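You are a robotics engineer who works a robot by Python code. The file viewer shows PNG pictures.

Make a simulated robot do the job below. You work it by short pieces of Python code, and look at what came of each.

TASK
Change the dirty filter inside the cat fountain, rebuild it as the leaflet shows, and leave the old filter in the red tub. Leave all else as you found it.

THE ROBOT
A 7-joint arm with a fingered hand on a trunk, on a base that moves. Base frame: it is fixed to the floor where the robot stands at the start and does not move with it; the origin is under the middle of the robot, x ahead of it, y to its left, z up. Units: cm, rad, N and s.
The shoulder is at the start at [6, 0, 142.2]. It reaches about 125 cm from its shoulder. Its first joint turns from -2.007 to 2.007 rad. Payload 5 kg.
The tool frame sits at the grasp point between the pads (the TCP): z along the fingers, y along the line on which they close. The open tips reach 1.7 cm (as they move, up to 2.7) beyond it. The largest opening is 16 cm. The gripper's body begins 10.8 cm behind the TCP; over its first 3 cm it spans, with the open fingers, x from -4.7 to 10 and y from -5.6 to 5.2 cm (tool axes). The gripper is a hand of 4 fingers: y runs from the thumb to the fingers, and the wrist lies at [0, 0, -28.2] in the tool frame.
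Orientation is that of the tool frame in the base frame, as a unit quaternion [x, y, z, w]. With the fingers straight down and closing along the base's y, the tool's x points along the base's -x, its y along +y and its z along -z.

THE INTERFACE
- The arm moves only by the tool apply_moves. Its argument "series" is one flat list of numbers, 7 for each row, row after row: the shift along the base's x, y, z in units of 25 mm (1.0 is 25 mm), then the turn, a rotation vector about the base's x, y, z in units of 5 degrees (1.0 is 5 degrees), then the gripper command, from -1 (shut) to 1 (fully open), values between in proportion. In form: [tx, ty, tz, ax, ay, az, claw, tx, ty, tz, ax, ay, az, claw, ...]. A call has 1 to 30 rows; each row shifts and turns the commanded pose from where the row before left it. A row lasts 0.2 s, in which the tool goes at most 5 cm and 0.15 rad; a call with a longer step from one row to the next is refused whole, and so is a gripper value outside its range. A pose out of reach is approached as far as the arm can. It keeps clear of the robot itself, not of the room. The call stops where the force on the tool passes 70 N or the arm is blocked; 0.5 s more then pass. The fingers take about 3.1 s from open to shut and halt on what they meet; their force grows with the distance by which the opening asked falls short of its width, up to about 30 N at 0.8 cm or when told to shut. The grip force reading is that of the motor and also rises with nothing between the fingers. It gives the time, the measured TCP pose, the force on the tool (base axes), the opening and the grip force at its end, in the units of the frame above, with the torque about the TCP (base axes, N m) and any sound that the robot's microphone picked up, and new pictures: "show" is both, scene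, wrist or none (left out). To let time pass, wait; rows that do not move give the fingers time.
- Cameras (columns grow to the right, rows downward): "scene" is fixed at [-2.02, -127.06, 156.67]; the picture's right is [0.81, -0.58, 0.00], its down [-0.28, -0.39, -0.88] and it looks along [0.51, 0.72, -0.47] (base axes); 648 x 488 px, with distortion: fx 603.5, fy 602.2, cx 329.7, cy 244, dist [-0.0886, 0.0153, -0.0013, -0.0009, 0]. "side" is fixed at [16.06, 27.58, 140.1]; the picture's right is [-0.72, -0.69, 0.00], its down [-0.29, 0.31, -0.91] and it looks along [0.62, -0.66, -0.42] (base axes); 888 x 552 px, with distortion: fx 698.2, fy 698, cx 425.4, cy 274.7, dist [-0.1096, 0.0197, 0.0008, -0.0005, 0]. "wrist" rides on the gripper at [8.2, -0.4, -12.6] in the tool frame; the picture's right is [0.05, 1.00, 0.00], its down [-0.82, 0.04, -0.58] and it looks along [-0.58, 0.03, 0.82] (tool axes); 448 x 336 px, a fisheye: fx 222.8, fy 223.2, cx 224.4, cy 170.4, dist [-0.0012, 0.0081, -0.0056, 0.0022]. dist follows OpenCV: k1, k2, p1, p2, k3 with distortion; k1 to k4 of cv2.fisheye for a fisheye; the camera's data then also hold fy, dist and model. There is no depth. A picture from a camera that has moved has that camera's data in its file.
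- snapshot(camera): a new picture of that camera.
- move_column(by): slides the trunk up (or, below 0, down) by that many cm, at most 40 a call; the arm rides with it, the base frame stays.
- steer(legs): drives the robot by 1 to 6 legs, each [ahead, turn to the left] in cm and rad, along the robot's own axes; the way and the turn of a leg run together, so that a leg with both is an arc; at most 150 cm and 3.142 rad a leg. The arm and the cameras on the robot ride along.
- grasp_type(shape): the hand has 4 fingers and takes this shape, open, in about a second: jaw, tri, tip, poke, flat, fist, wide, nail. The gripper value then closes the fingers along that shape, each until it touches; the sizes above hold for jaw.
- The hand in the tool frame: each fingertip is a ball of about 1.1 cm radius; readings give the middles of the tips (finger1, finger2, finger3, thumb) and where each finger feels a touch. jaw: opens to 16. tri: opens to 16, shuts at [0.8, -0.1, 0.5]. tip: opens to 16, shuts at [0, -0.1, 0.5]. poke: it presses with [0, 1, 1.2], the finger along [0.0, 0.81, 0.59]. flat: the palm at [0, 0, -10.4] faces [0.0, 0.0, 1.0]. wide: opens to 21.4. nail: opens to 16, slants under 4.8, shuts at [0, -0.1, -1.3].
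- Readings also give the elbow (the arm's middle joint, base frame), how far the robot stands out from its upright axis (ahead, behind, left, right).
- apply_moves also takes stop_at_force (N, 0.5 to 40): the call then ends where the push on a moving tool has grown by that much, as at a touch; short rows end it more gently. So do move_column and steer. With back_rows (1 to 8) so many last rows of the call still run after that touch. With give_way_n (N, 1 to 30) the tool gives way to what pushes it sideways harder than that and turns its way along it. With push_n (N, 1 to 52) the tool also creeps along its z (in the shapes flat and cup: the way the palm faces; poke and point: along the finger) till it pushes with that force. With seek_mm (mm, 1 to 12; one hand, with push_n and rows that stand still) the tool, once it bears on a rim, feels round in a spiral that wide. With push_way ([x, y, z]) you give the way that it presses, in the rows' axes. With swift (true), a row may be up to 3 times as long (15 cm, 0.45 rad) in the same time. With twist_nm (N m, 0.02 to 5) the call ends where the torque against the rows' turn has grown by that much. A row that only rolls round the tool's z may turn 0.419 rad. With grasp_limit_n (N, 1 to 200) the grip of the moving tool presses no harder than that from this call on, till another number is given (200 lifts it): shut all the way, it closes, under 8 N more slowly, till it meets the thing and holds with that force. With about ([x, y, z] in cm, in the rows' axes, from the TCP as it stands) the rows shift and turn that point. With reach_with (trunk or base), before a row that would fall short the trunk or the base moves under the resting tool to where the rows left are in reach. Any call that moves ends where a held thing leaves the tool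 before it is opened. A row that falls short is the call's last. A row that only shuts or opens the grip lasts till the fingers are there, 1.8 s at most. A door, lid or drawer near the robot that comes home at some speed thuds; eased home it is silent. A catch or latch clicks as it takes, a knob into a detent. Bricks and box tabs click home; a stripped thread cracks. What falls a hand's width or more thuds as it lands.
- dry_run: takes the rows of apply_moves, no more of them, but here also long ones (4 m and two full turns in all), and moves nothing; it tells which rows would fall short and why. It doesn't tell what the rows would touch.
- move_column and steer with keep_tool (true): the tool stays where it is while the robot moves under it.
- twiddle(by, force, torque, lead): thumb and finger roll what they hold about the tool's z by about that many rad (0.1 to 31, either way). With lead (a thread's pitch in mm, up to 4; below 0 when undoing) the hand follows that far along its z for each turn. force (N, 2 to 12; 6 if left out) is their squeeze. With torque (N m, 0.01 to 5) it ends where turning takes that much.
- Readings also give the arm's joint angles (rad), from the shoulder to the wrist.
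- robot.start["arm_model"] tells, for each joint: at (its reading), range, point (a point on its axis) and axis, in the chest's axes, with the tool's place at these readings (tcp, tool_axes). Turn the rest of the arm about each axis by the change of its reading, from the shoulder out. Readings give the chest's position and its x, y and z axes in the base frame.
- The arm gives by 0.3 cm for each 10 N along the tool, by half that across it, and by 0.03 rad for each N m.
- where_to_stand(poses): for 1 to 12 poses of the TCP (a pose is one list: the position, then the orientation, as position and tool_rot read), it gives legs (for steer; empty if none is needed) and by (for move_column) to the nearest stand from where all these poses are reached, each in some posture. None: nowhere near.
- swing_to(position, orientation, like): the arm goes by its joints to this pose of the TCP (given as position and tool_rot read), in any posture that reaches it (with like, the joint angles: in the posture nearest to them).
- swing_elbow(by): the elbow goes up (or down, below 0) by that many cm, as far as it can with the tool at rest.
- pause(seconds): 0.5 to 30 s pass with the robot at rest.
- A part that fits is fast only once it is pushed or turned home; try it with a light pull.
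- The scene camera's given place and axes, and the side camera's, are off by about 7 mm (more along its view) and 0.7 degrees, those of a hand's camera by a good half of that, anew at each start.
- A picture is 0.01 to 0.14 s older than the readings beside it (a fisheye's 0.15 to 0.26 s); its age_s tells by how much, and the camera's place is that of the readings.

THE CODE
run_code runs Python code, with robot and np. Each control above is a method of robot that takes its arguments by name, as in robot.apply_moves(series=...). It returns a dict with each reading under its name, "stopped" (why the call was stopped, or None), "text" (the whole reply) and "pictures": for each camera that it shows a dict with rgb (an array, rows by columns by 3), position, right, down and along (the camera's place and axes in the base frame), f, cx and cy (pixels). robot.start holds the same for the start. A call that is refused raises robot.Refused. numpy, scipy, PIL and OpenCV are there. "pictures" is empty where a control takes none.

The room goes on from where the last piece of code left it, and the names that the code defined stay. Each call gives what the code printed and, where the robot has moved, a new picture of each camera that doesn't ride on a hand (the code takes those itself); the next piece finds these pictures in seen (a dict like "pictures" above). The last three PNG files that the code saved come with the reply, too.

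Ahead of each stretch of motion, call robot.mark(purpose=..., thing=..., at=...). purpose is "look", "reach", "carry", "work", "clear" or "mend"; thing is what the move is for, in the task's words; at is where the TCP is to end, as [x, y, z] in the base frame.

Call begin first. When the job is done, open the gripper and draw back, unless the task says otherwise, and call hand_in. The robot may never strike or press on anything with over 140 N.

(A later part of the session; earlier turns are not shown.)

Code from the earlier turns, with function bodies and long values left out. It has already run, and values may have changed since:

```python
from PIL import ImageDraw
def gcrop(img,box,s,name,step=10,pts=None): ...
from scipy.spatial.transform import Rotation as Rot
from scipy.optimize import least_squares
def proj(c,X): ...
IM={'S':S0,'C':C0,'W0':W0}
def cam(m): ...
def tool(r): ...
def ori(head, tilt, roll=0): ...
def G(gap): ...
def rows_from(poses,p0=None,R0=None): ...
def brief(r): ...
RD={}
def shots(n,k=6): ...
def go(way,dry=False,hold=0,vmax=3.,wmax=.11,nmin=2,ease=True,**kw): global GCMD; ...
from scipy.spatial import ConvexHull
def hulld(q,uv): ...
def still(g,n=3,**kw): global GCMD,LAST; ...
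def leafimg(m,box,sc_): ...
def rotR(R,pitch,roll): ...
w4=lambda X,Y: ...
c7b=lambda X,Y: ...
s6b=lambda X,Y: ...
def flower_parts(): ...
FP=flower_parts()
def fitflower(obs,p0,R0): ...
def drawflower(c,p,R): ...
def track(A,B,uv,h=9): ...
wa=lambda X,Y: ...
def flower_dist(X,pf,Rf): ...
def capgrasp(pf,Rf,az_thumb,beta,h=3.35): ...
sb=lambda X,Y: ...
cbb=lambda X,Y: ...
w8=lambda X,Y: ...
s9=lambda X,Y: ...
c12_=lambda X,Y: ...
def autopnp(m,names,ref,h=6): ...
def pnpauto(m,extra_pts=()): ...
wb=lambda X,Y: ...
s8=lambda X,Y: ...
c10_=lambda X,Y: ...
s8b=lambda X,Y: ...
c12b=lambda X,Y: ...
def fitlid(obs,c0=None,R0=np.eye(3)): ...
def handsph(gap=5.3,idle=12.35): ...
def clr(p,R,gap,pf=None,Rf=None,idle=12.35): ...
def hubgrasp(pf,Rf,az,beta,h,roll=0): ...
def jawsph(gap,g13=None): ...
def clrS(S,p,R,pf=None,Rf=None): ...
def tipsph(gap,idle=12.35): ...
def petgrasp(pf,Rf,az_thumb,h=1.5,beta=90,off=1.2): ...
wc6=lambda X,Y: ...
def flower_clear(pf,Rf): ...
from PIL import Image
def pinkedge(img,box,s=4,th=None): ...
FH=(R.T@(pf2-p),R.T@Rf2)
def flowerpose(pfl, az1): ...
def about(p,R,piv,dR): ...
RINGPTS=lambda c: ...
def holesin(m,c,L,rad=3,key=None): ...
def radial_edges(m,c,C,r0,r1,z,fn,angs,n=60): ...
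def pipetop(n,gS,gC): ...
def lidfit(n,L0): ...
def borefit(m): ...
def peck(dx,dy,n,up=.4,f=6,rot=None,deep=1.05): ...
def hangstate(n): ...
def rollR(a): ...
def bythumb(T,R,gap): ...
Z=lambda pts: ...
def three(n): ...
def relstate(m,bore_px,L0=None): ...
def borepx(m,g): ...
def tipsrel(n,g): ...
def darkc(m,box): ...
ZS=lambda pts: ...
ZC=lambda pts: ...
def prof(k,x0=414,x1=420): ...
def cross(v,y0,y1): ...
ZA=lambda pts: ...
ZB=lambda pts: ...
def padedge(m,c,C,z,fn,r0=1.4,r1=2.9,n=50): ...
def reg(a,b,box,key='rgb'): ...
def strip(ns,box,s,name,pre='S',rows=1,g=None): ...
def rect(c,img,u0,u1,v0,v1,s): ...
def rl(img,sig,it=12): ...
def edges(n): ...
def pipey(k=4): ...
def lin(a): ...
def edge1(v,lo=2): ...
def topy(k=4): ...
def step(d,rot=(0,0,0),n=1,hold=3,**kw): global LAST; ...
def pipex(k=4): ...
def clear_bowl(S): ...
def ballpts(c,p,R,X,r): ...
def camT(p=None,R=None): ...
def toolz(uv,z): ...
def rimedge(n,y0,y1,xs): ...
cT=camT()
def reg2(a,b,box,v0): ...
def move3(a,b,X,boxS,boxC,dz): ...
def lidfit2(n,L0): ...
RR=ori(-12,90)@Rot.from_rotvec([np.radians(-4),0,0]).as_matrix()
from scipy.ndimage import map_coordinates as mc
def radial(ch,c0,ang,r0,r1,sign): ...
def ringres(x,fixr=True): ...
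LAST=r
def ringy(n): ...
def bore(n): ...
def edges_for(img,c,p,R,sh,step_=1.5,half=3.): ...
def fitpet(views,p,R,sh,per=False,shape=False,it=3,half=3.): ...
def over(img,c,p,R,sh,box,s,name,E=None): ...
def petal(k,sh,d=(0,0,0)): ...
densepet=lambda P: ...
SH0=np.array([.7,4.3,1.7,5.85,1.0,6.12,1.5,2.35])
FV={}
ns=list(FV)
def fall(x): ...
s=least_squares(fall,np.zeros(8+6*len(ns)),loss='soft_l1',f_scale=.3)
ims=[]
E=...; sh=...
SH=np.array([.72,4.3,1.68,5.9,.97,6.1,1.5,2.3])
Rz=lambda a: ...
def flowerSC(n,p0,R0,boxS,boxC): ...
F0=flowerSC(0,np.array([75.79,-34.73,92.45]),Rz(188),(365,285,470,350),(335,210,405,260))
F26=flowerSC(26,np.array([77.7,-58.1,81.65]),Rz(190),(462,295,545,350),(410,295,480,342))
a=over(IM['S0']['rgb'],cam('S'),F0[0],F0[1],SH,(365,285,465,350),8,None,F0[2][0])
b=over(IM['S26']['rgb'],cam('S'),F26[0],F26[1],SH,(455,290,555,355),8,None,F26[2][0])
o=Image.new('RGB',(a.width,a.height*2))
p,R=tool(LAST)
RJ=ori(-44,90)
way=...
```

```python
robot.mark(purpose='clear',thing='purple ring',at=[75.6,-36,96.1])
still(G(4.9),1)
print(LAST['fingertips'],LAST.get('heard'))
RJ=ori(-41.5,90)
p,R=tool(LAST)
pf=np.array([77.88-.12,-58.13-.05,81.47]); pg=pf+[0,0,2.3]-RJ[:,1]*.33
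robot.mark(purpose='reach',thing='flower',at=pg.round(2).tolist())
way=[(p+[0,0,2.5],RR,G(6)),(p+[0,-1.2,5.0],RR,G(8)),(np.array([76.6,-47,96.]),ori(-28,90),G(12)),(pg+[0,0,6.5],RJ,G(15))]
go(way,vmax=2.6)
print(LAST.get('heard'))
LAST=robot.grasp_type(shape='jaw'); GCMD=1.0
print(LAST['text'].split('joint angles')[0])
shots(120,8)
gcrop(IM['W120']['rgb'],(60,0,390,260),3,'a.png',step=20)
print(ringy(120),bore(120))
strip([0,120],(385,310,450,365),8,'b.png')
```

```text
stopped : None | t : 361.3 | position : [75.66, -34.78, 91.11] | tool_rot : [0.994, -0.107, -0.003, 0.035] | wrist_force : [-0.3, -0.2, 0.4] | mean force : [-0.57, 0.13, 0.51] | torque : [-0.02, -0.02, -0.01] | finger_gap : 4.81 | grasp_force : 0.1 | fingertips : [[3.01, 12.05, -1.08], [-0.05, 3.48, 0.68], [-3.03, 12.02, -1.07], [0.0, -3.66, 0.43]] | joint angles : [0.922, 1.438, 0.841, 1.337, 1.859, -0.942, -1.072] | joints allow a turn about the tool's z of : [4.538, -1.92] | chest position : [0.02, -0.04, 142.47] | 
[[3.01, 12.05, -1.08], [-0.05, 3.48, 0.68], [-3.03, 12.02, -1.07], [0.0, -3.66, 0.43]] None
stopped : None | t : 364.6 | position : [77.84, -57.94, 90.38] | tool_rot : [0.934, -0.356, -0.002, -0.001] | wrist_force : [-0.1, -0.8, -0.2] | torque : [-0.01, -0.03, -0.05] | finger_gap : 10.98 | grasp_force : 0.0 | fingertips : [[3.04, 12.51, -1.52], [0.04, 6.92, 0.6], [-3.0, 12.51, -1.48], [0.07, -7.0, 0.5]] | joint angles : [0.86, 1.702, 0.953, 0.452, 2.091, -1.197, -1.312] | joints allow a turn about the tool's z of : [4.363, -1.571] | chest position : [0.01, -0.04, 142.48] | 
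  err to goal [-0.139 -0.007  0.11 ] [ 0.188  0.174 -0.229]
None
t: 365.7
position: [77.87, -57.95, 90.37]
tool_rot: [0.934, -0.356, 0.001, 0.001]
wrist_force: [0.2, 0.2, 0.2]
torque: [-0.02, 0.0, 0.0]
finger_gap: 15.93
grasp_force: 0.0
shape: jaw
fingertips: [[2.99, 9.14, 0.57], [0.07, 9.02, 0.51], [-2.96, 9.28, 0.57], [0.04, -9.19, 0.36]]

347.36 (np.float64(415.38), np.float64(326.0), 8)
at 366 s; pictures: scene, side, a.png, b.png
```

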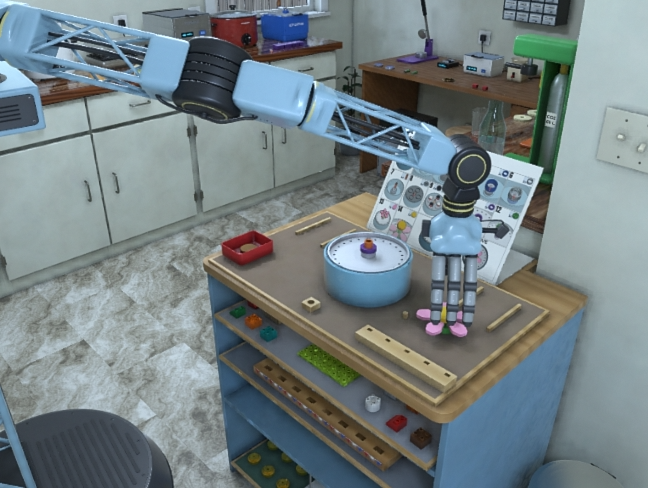

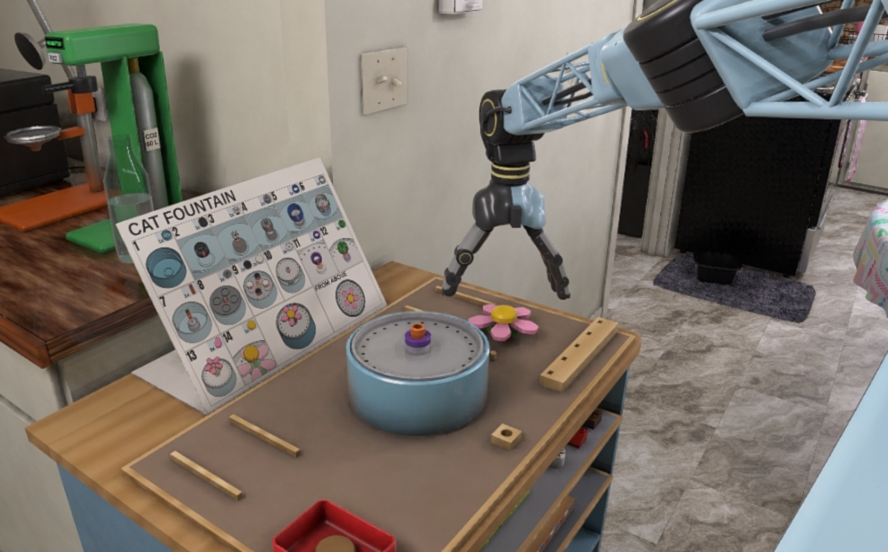

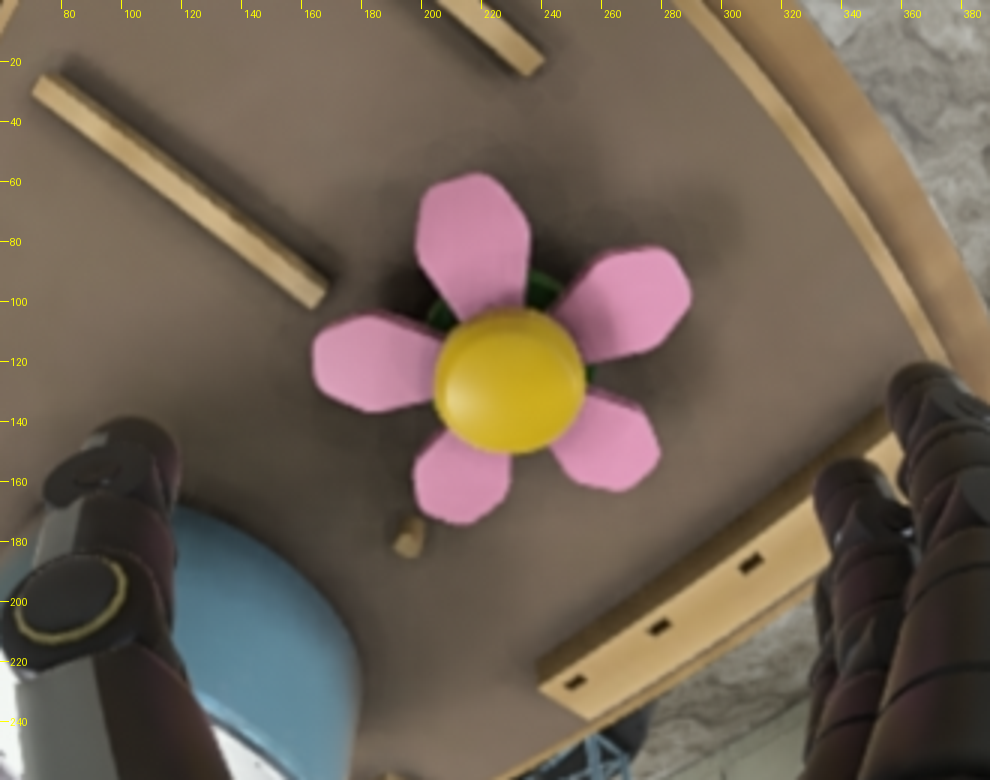

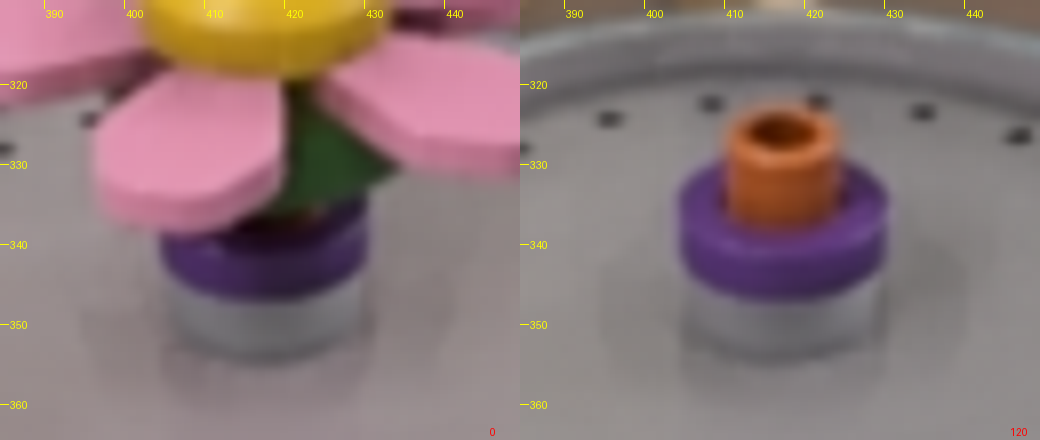

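```python
p,R=tool(LAST); cw=camT(p,R)
uv=pinkedge(IM['W120']['rgb'],(150,45,305,190))
pw,Rw,r=fitflower([(cw,uv,'p')],np.array([77.8,-58.1,81.5]),Rz(192.5))
pw,Rw,sh,e,res,E=fitpet([(IM['W120']['rgb'],cw)],pw,Rw,SH,it=3,half=2.5,per=True)
print(pw.round(2),Rw[:,2].round(3),np.degrees(np.arctan2(Rw[1,0],Rw[0,0])).round(1),round(e,2),[(a,b,float(c)) for a,b,c in res])
over(IM['W120']['rgb'],cw,pw,Rw,SH,(150,45,305,190),6,'a.png',E[0])
F120=flowerSC(120,F26[0],F26[1],(462,295,545,350),(410,295,480,342))
ps=go([(pg,RJ,G(13))],dry=True)
print(robot.dry_run(series=rows_from(ps))['text'])
print(LAST['joint angles'],[ (j['range']) for j in robot.start['arm_model']['joints']] if 'joints' in robot.start['arm_model'] else robot.start['arm_model'])
```

```text
[ 77.67 -58.13  81.7 ] [-0.024  0.01   1.   ] -167.6 0.57 [(0, [-0.04, 0.03], 0.99), (1, [-1.05, -0.5], 0.92), (2, [-0.0, 0.02], 1.0), (3, [-0.19, 0.04], 0.98), (4, [0.09, -0.0], 0.99)]
120 [ 77.89 -58.1   81.48] [-0.    -0.003  1.   ] -167.3 0.28 [(0, [0.04, -0.0], 0.99), (1, [-0.12, 0.05], 0.91), (2, [0.05, -0.09], 0.97), (3, [-0.05, -0.13], 1.0), (4, [-0.12, 0.01], 0.89)]
3 would fall short: row 2, 3 (row 2: the arm is stretched; short by 0.8 cm and 0.0 rad; the last pose is in reach with the trunk moved by -5.0 cm; with reach_with the robot looks for a place from which the rows are in reach)
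would fall short: row 2, 3 (row 2: the arm is stretched; short by 0.8 cm and 0.0 rad; the last pose is in reach with the trunk moved by -5.0 cm; with reach_with the robot looks for a place from which the rows are in reach)
fingertips at the last pose, as now bent (base frame): [[74.2, -66.8, 83.2], [72.1, -64.6, 83.2], [69.7, -62.8, 83.2], [84.1, -51.0, 83.4]]
[0.864, 1.698, 0.949, 0.463, 2.087, -1.192, -1.306] {'at': [1.46835, 0.84753, 0.21782, 2.0628, -0.5983, 0.29182, -2.31535], 'range': [[-1.95477, 1.95477], [-0.31416, 2.70526], [-2.56563, 2.56563], [0.03491, 2.56563], [-2.86234, 2.86234], [-2.00713, 2.00713], [-3.00197, 3.00197]], 'point': [[6.0, 0.03, -9.99], [6.0, 0.03, 0.01], [7.15, -11.14, 9.92], [11.04, -39.87, 29.9], [15.02, -46.85, 16.8], [21.65, -52.97, -13.21], [21.65, -52.97, -20.21]], 'axis': [[0.0, -0.0002, -1.0], [0.9948, 0.1022, 0.0], [0.0766, -0.7455, 0.662], [0.9566, 0.2421, 0.1619], [0.2115, -0.1951, -0.9577], [0.6776, 0.7354, -0.0002], [-0.0001, -0.0002, -1.0]], 'slides': [False, False, False, False, False, False, False], 'tcp': [21.65, -52.97, -41.38], 'tool_axes': [[-1.0, -0.0001, 0.0001], [-0.0001, 1.0, -0.0002], [-0.0001, -0.0002, -1.0]]}
at 366 s; pictures: scene, side, a.png
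```

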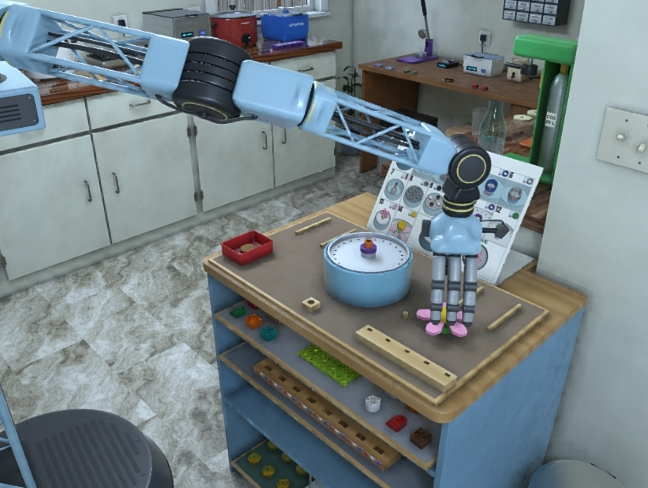

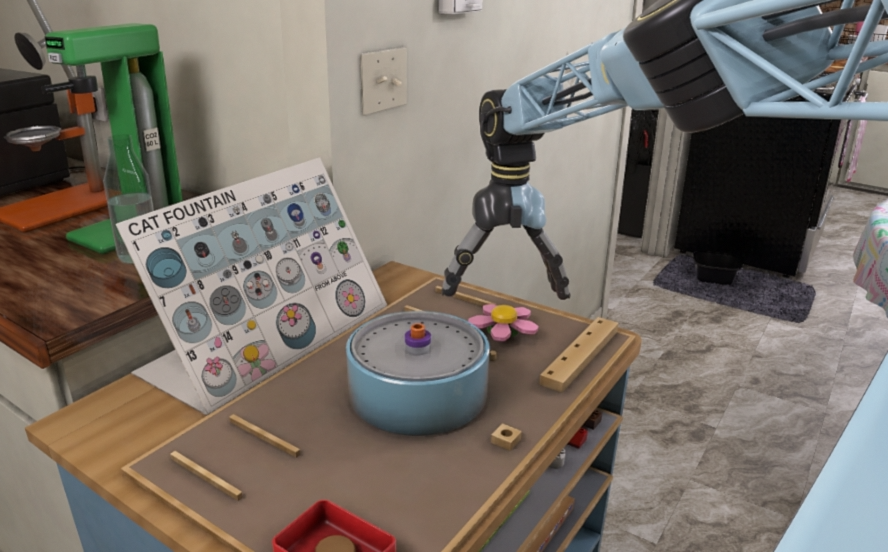

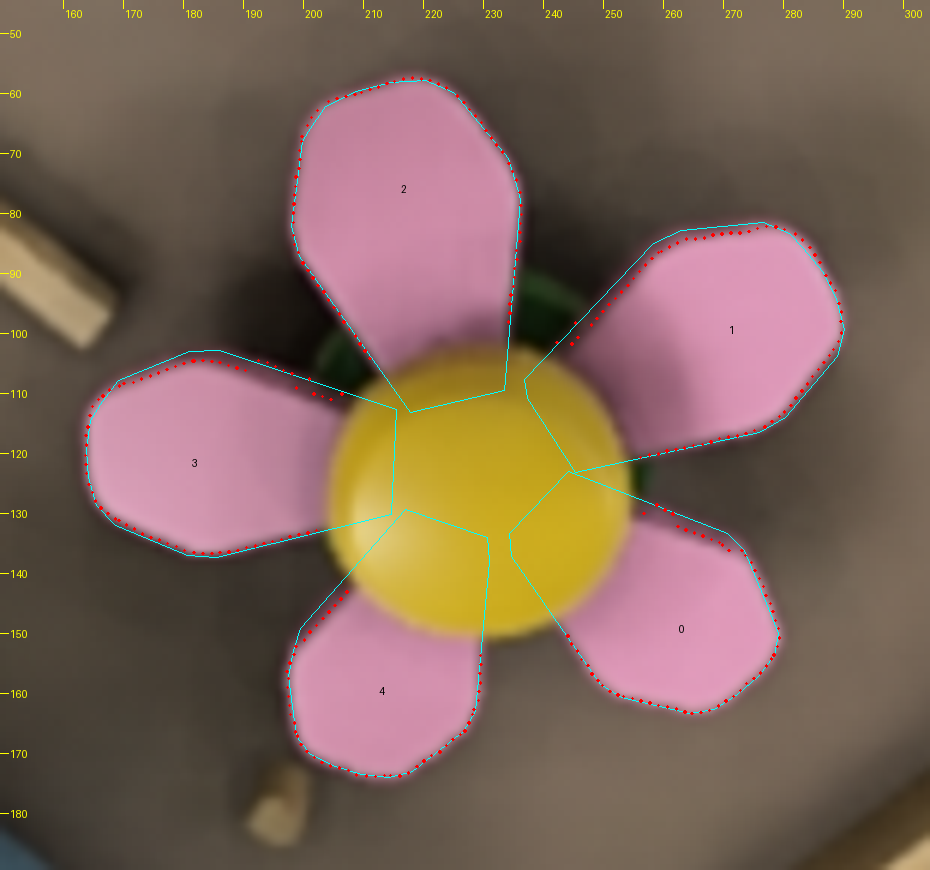

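```python
robot.mark(purpose='reach',thing='flower',at=[77.87,-57.95,83.8])
LAST=robot.move_column(by=-6.55,stop_at_force=4); brief(LAST)
still(G(12.5),1,grasp_limit_n=200)
shots(121,6)
print(IM['S121']['position'],IM['S120']['position'],LAST['chest position'])
gcrop(IM['W121']['rgb'],(90,40,370,260),3.6,'a.png',step=20)
gcrop(IM['S121']['rgb'],(440,260,580,380),7,'b.png')
gcrop(IM['C121']['rgb'],(400,280,490,360),10,'c.png')
```

```text
stopped : None | t : 370.2 | position : [78.01, -57.84, 83.76] | tool_rot : [0.934, -0.356, 0.001, 0.001] | wrist_force : [-0.1, 0.4, -0.2] | torque : [0.03, 0.03, -0.04] | finger_gap : 15.98 | grasp_force : 0.0 | fingertips : [[2.93, 9.11, 0.55], [0.03, 8.99, 0.73], [-3.04, 9.08, 0.66], [0.04, -9.19, 0.36]] | joint angles : [0.859, 1.7, 0.941, 0.454, 2.098, -1.189, -1.309] | chest position : [-0.01, -0.12, 136.15] | 
stopped : None | t : 371.9 | position : [78.01, -57.83, 83.76] | tool_rot : [0.934, -0.356, 0.001, 0.001] | wrist_force : [-0.4, -0.5, -1.2] | mean force : [0.02, 0.18, 0.03] | torque : [0.0, 0.0, 0.0] | finger_gap : 12.32 | grasp_force : 0.1 | fingertips : [[2.96, 7.09, 0.7], [0.02, 7.25, 0.71], [-3.0, 7.04, 0.76], [-0.02, -7.2, 0.49]] | joint angles : [0.859, 1.7, 0.941, 0.456, 2.098, -1.189, -1.309] | joints allow a turn about the tool's z of : [4.363, -1.571] | chest position : [-0.01, -0.13, 136.15] | 
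[ 16.06  27.58 140.1 ] [ 16.06  27.58 140.1 ] [-0.01, -0.13, 136.15]
at 372 s; pictures: scene, side, a.png, b.png, c.png
```

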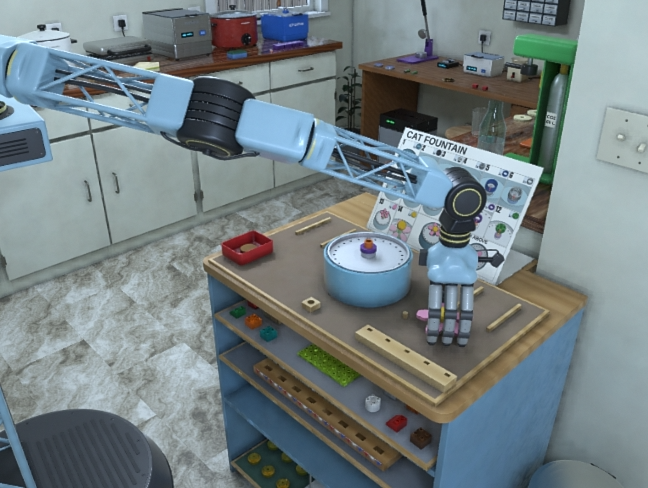

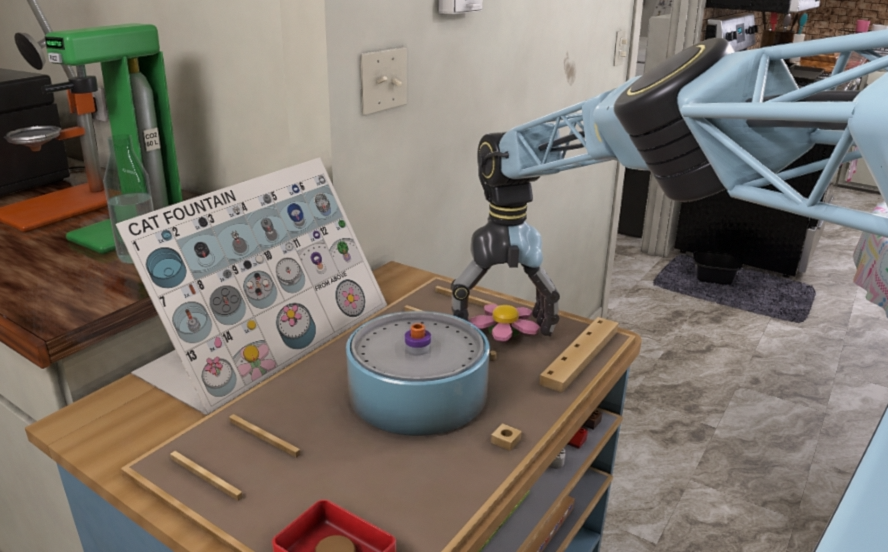

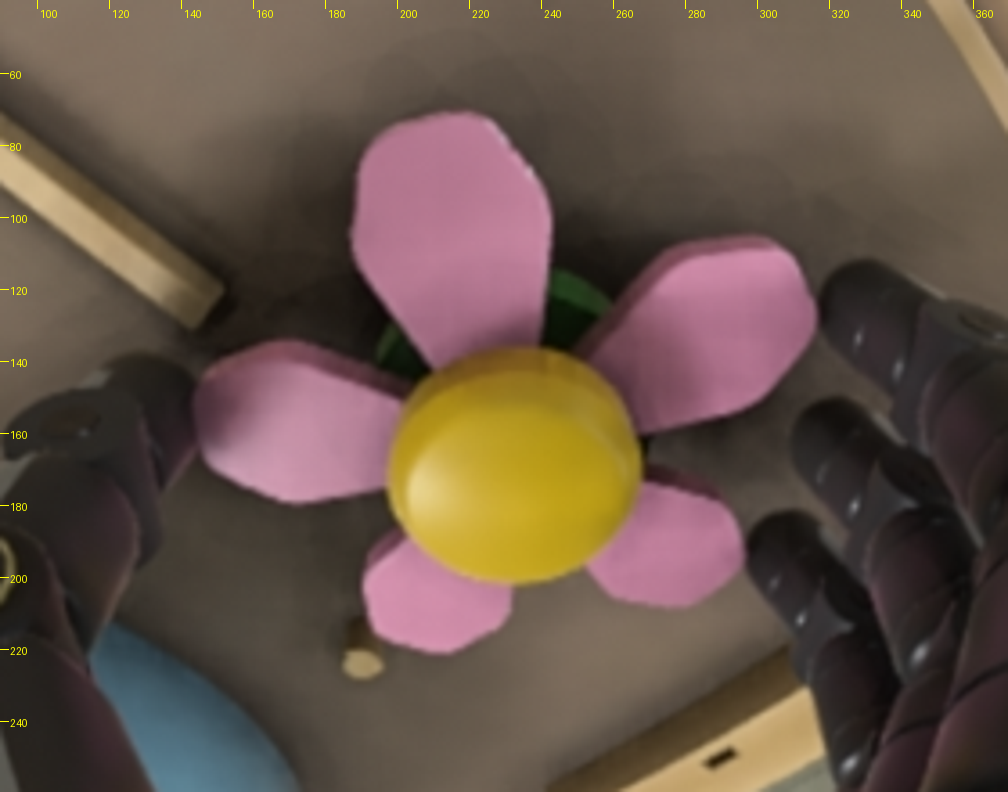

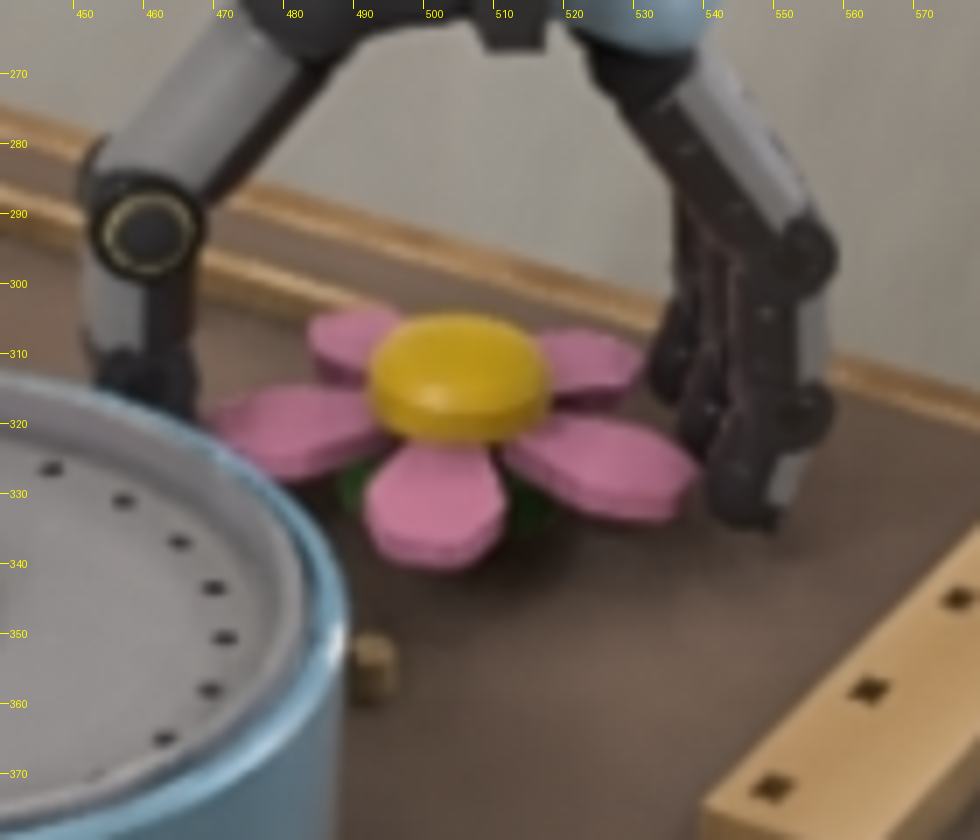

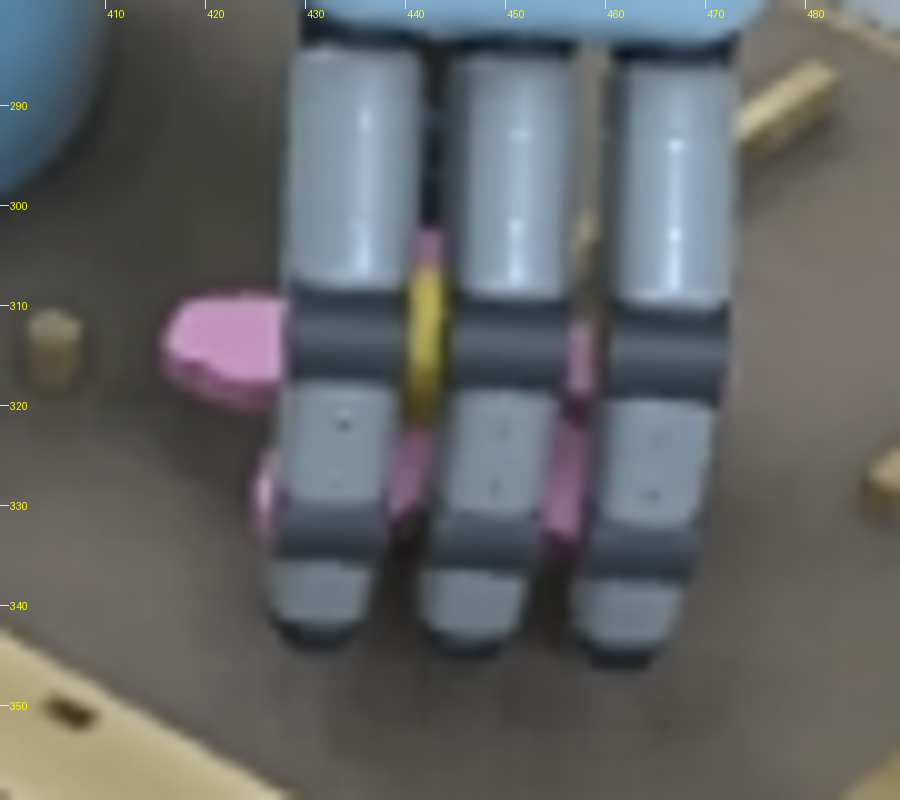

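```python
print(LAST['touch'] if 'touch' in LAST else None)
def edges_col(img,c,p,R,sh,half=2.5,step_=1.5):
    # silhouette by pinkness (red minus green), so dark side faces count too
    A=img.astype(float); out=[]
    hs=[proj(c,p+petal(k,sh)@R.T) for k in range(5)]; capq=proj(c,p+FP[5]@R.T)
    for k in range(5):
        q=hs[k]; V=q[ConvexHull(q).vertices]; cen=V.mean(0); pts=[]
        for a,b in zip(V,np.roll(V,-1,0)):
            L=np.linalg.norm(b-a)
            if L<1: continue
            t=(b-a)/L; n=np.array([t[1],-t[0]]); n*=np.sign(n@(a-cen))
            for s in np.arange(step_/2,L,step_):
                u=a+t*s
                if hulld(capq,u[None])[0]<half or min(hulld(hs[j],u[None])[0] for j in range(5) if j!=k)<half+1: continue
                # only edges whose silhouette belongs to the top face
                top=q[:len(q)//2]
                if hulld(top,u[None])[0]>.4: continue
                ss_=np.arange(-half,half+.01,.25); v=np.array([mc(A[...,i],[u[1]+ss_*n[1],u[0]+ss_*n[0]],order=1) for i in range(3)]).T
                vi,vo=v[:3].mean(0),v[-3:].mean(0)
                if vi[0]-vi[1]<25 or (vo[0]-vo[1]>.7*(vi[0]-vi[1])): continue
                lum=v@[.3,.59,.11]; dl=lum[-3:].mean()-lum[:3].mean()
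                if abs(dl)<22: continue
                g=np.gradient(lum)*np.sign(dl); j=g[2:-2].argmax()+2; w=np.clip(g[max(j-5,0):j+6],0,None); pts.append(u+n*(w*ss_[max(j-5,0):j+6]).sum()/w.sum())
        out.append(np.array(pts).reshape(-1,2))
    return out
def edges_top(img,c,p,R,sh,half=2.5,step_=1.5):
    # outline of the petals' top faces (brightness step, on every side)
    A=img.astype(float); out=[]; capq=proj(c,p+FP[5]@R.T)
    hs=[proj(c,p+petal(k,sh)[:12]@R.T) for k in range(5)]
    for k in range(5):
        q=hs[k]; V=q[ConvexHull(q).vertices]; cen=V.mean(0); pts=[]
        for a,b in zip(V,np.roll(V,-1,0)):
            L=np.linalg.norm(b-a)
            if L<1: continue
            t=(b-a)/L; n=np.array([t[1],-t[0]]); n*=np.sign(n@(a-cen))
            for s in np.arange(step_/2,L,step_):
                u=a+t*s
                if hulld(capq,u[None])[0]<half+1: continue
                ss_=np.arange(-half,half+.01,.25); v=np.array([mc(A[...,i],[u[1]+ss_*n[1],u[0]+ss_*n[0]],order=1) for i in range(3)]).T
                vi=v[:3].mean(0)
                if vi[0]-vi[1]<25: continue
                lum=v@[.3,.59,.11]; dl=lum[-3:].mean()-lum[:3].mean()
                if abs(dl)<18: continue
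                g=np.gradient(lum)*np.sign(dl); j=g[2:-2].argmax()+2; w=np.clip(g[max(j-4,0):j+5],0,None); pts.append(u+n*(w*ss_[max(j-4,0):j+5]).sum()/w.sum())
        out.append(np.array(pts).reshape(-1,2))
    return out
def fittop(img,c,p,R,sh,it=3,half=2.5,shape=False,per=False):
    for _ in range(it):
        E=edges_top(img,c,p,R,sh,half)
        def f(x,k0=-1):
            Rr=Rot.from_rotvec(x[3:6]).as_matrix()@R; s_=sh+np.r_[x[6:11],0,0,0] if shape and k0<0 else sh; r=[]
            for k in range(5):
                if len(E[k]): r+=list(hulld(proj(c,p+x[:3]+petal(k,s_,(0,x[7],x[6]) if k==k0 else (0,0,0))[:12]@Rr.T),E[k]))
            return np.r_[r,x[6:]*.5]
        s=least_squares(f,np.zeros(11),loss='soft_l1',f_scale=.3); p=p+s.x[:3]; R=Rot.from_rotvec(s.x[3:6]).as_matrix()@R
        if shape: sh=sh+np.r_[s.x[6:11],0,0,0]
    res=[]
    if per:
        c0=least_squares(lambda x:f(x,9),np.zeros(8),loss='soft_l1',f_scale=.3).cost
        for k0 in range(5):
            s2=least_squares(lambda x:f(x,k0),np.zeros(8),loss='soft_l1',f_scale=.3); res.append((k0,s2.x[6:].round(2).tolist(),float(round(s2.cost/c0,2))))
    return p,R,sh,np.abs(s.fun).mean(),res,E
p0,R0=tool(RD[120]); a0,b0=R0.T@(pw-p0),R0.T@Rw
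o=fittop(IM['W120']['rgb'],cT,a0,b0,SH,shape=True,per=True,it=4); print(o[0].round(2),o[1][:,2].round(3),o[2].round(2),round(o[3],2),o[4]); print('world',p0+R0@o[0])
SH2=o[2]
p,R=tool(LAST); a1,b1=R.T@(p0+R0@o[0]-p),R.T@R0@o[1]
o1=fittop(IM['W121']['rgb'],cT,a1,b1,SH2,per=True,it=5,half=3); print(o1[0].round(2),o1[1][:,2].round(3),round(o1[3],2),o1[4]); print('world',p+R@o1[0])
over(IM['W121']['rgb'],cT,o1[0],o1[1],SH2,(120,55,340,235),5,'a.png',o1[5])
def gaps(pf_,Rf_,tips):
    out=[]
    for t,r_ in zip(tips,(1.1,1.1,1.1,1.2)):
        q=Rf_.T@(np.array(t)-pf_); d=min(hulld(petal(k,SH2)[:12,:2],q[None,:2])[0] for k in range(5)); out.append((round(d-r_,2),round(q[2],2)))
    return [(float(a),float(b)) for a,b in out]
print(gaps(o1[0],o1[1],LAST['fingertips']))
F121=flowerSC(121,F26[0],F26[1],(462,295,545,350),(410,295,428,325))
```

```text
None
[-0.    0.23  8.66] [-0.012  0.011 -1.   ] [0.66 4.22 1.7  5.94 0.99 6.1  1.5  2.3 ] 0.26 [(0, [0.02, 0.01], 1.0), (1, [0.08, 0.11], 0.87), (2, [0.1, -0.05], 0.94), (3, [-0.0, -0.06], 0.94), (4, [0.02, 0.01], 0.99)]
world [ 77.72  -58.145  81.708]
[0.02 0.29 2.14] [-0.013  0.014 -1.   ] 0.58 [(0, [0.01, -0.02], 1.0), (1, [0.12, 0.16], 0.91), (2, [-0.05, -0.12], 0.91), (3, [0.07, -0.13], 0.98), (4, [-0.0, 0.06], 0.98)]
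world [ 77.836 -58.067  81.619]
[(0.41, 1.5), (1.62, 1.53), (0.35, 1.52), (0.25, 1.54)]
121 [ 76.64 -56.77  82.48] [-0.007 -0.025  1.   ] -167.1 0.25 [(0, [0.21, -0.22], 0.82), (1, [-0.11, 0.09], 0.87), (2, [-0.01, -0.17], 0.87), (3, [0.18, 0.15], 0.94), (4, [-0.12, 0.07], 0.71)]
at 372 s; pictures: a.png
```

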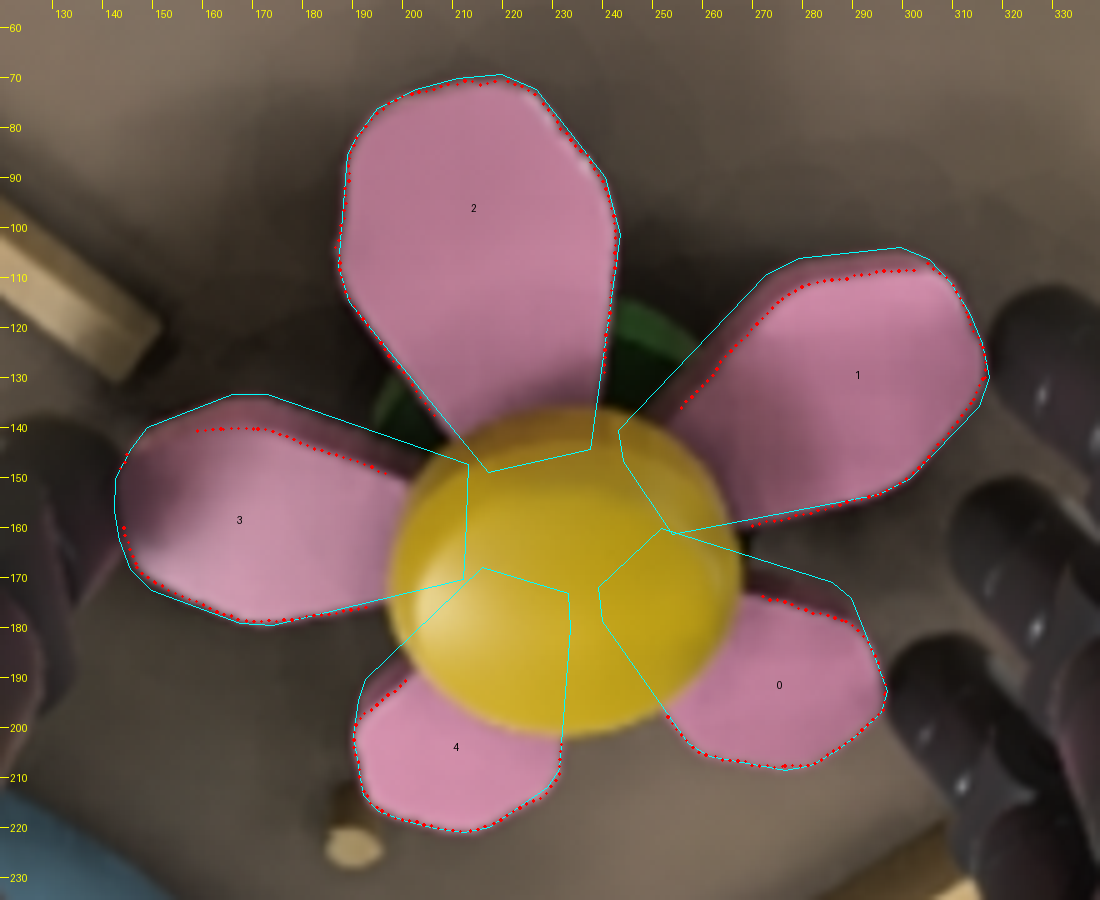

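```python
still(G(11.0),1,grasp_limit_n=3)
print(LAST.get('touch'),LAST.get('heard'),LAST['grasp_force'])
if LAST['grasp_force']<2:
    still(G(11.0),4); print(LAST.get('touch'),LAST.get('heard'))
shots(122,6)
o2=fittop(IM['W122']['rgb'],cT,o1[0],o1[1],SH2,per=True,it=4,half=3); print(o2[0].round(2),o2[1][:,2].round(3),round(o2[3],2),o2[4]); print(gaps(o2[0],o2[1],LAST['fingertips']))
over(IM['W122']['rgb'],cT,o2[0],o2[1],SH2,(110,55,350,245),4.5,'a.png',o2[5])
gcrop(IM['S122']['rgb'],(440,260,580,380),7,'b.png')
```

```text
stopped : None | t : 373.4 | position : [78.0, -57.84, 83.77] | tool_rot : [0.934, -0.356, 0.001, 0.001] | wrist_force : [0.1, -0.1, -0.1] | mean force : [-0.26, 0.09, 0.14] | torque : [0.0, 0.0, 0.01] | finger_gap : 11.12 | grasp_force : 0.0 | fingertips : [[2.99, 6.61, 0.53], [0.0, 6.56, 0.63], [-3.0, 6.57, 0.66], [-0.06, -6.82, 0.35]] | touch : [[2.9, 5.61, 0.57], None, None, [-0.04, -5.61, 0.19]] | joint angles : [0.859, 1.7, 0.941, 0.456, 2.098, -1.189, -1.309] | joints allow a turn about the tool's z of : [4.363, -1.571] | chest position : [-0.02, -0.13, 136.15] | 
[[2.9, 5.61, 0.57], None, None, [-0.04, -5.61, 0.19]] None 0.0
stopped : None | t : 374.8 | position : [78.0, -57.84, 83.76] | tool_rot : [0.934, -0.356, 0.001, 0.001] | wrist_force : [0.4, -1.3, 0.7] | mean force : [0.03, -0.05, 0.36] | torque : [0.0, 0.0, -0.05] | finger_gap : 11.13 | grasp_force : 0.1 | fingertips : [[2.99, 6.61, 0.53], [0.1, 6.63, 0.61], [-3.04, 6.6, 0.71], [-0.06, -6.82, 0.35]] | touch : [[2.99, 5.59, 0.58], None, None, [0.08, -5.55, 0.26]] | joint angles : [0.859, 1.7, 0.941, 0.456, 2.098, -1.189, -1.309] | joints allow a turn about the tool's z of : [4.363, -1.571] | chest position : [-0.02, -0.13, 136.15] | 
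[[2.99, 5.59, 0.58], None, None, [0.08, -5.55, 0.26]] None
[0.01 0.4  2.17] [-0.003  0.004 -1.   ] 0.6 [(0, [0.06, -0.12], 0.88), (1, [0.03, 0.18], 0.87), (2, [0.01, -0.11], 0.94), (3, [0.13, -0.15], 0.98), (4, [-0.11, 0.12], 0.91)]
[(-0.19, 1.65), (0.95, 1.58), (-0.16, 1.49), (-0.04, 1.79)]
at 375 s; pictures: scene, side, a.png, b.png
```

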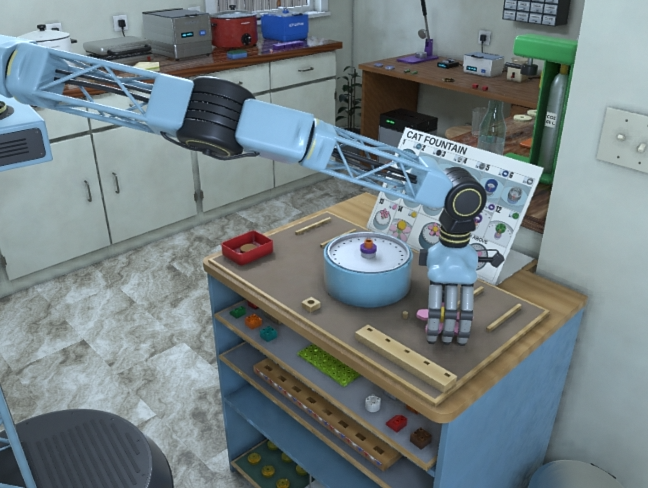

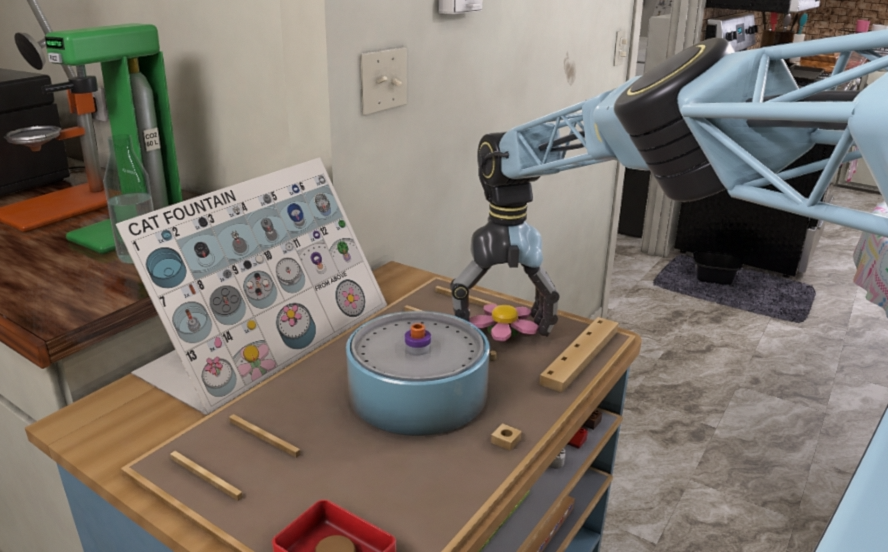

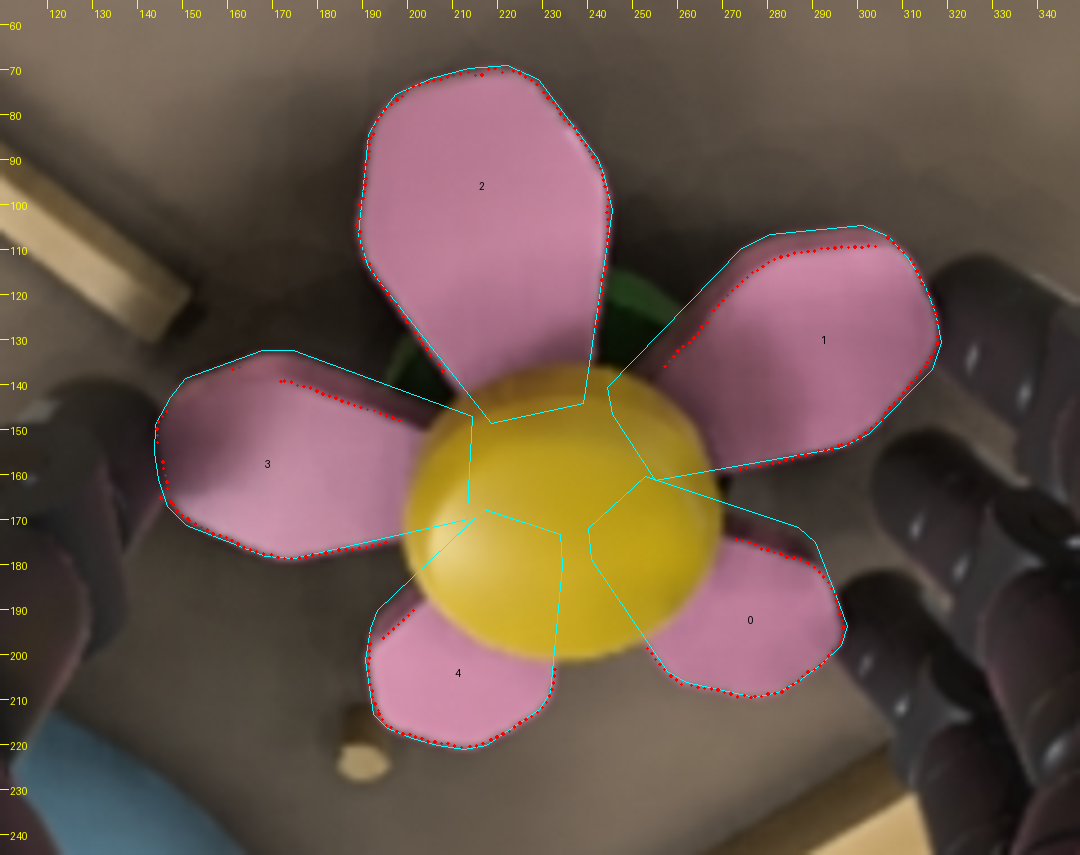

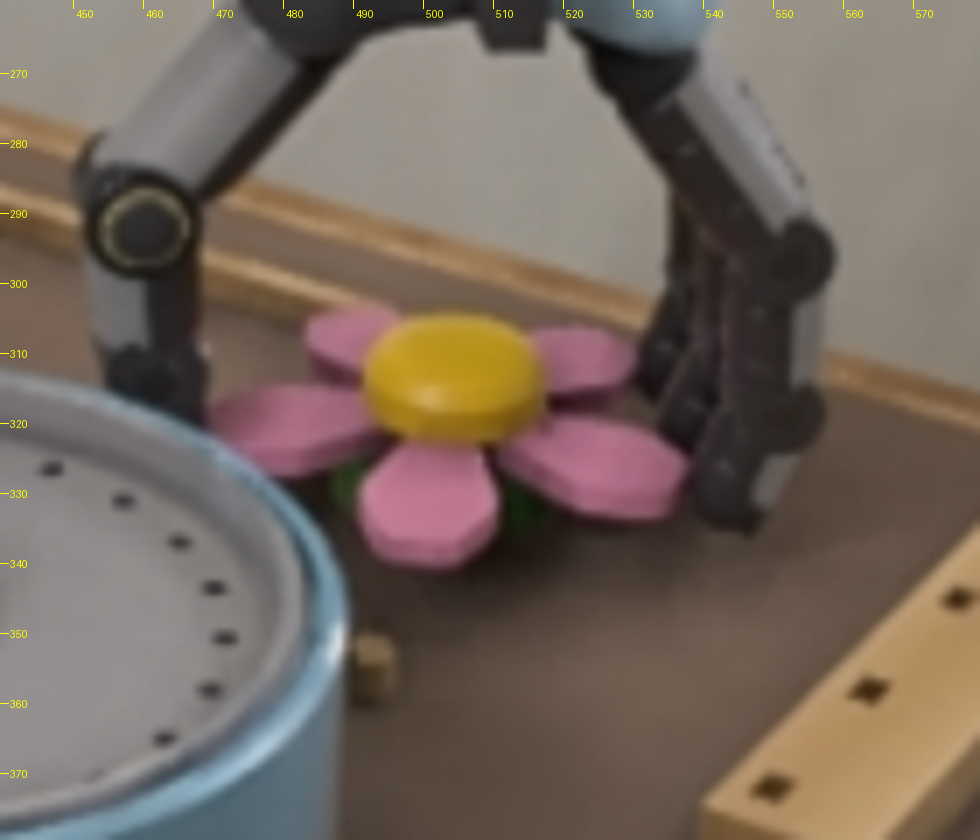

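```python
still(G(10.2),4,grasp_limit_n=3)
print(LAST.get('touch'),LAST.get('heard'),LAST['grasp_force'])
shots(123,6)
o3=fittop(IM['W123']['rgb'],cT,o2[0],o2[1],SH2,per=True,it=4,half=3); print(o3[0].round(2),o3[1][:,2].round(3),round(o3[3],2),o3[4]); print(gaps(o3[0],o3[1],LAST['fingertips']))
over(IM['W123']['rgb'],cT,o3[0],o3[1],SH2,(110,55,350,245),4.5,'a.png',o3[5])
```

```text
stopped : None | t : 380.6 | position : [78.01, -57.83, 83.79] | tool_rot : [0.934, -0.356, 0.001, 0.001] | wrist_force : [0.0, -0.5, 1.6] | mean force : [0.32, 0.27, 1.02] | torque : [0.0, -0.02, -0.01] | finger_gap : 10.74 | grasp_force : 3.3 | fingertips : [[2.95, 6.46, 0.65], [0.01, 6.13, 0.62], [-2.95, 6.51, 0.67], [-0.05, -6.75, 0.42]] | touch : [[2.96, 5.55, 0.62], None, [-2.97, 5.51, 0.63], [-0.04, -5.56, 0.37]] | joint angles : [0.859, 1.7, 0.941, 0.456, 2.098, -1.189, -1.309] | joints allow a turn about the tool's z of : [4.363, -1.571] | chest position : [-0.02, -0.12, 136.15] | 
[[2.96, 5.55, 0.62], None, [-2.97, 5.51, 0.63], [-0.04, -5.56, 0.37]] None 3.3
[-0.04  0.41  2.2 ] [ 0.009  0.001 -1.   ] 0.65 [(0, [0.11, -0.15], 0.83), (1, [-0.06, 0.15], 0.88), (2, [0.04, -0.12], 0.94), (3, [0.18, -0.14], 0.95), (4, [-0.19, 0.15], 0.86)]
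[(-0.36, 1.58), (0.59, 1.59), (-0.24, 1.51), (-0.1, 1.78)]
at 381 s; pictures: scene, side, a.png
```

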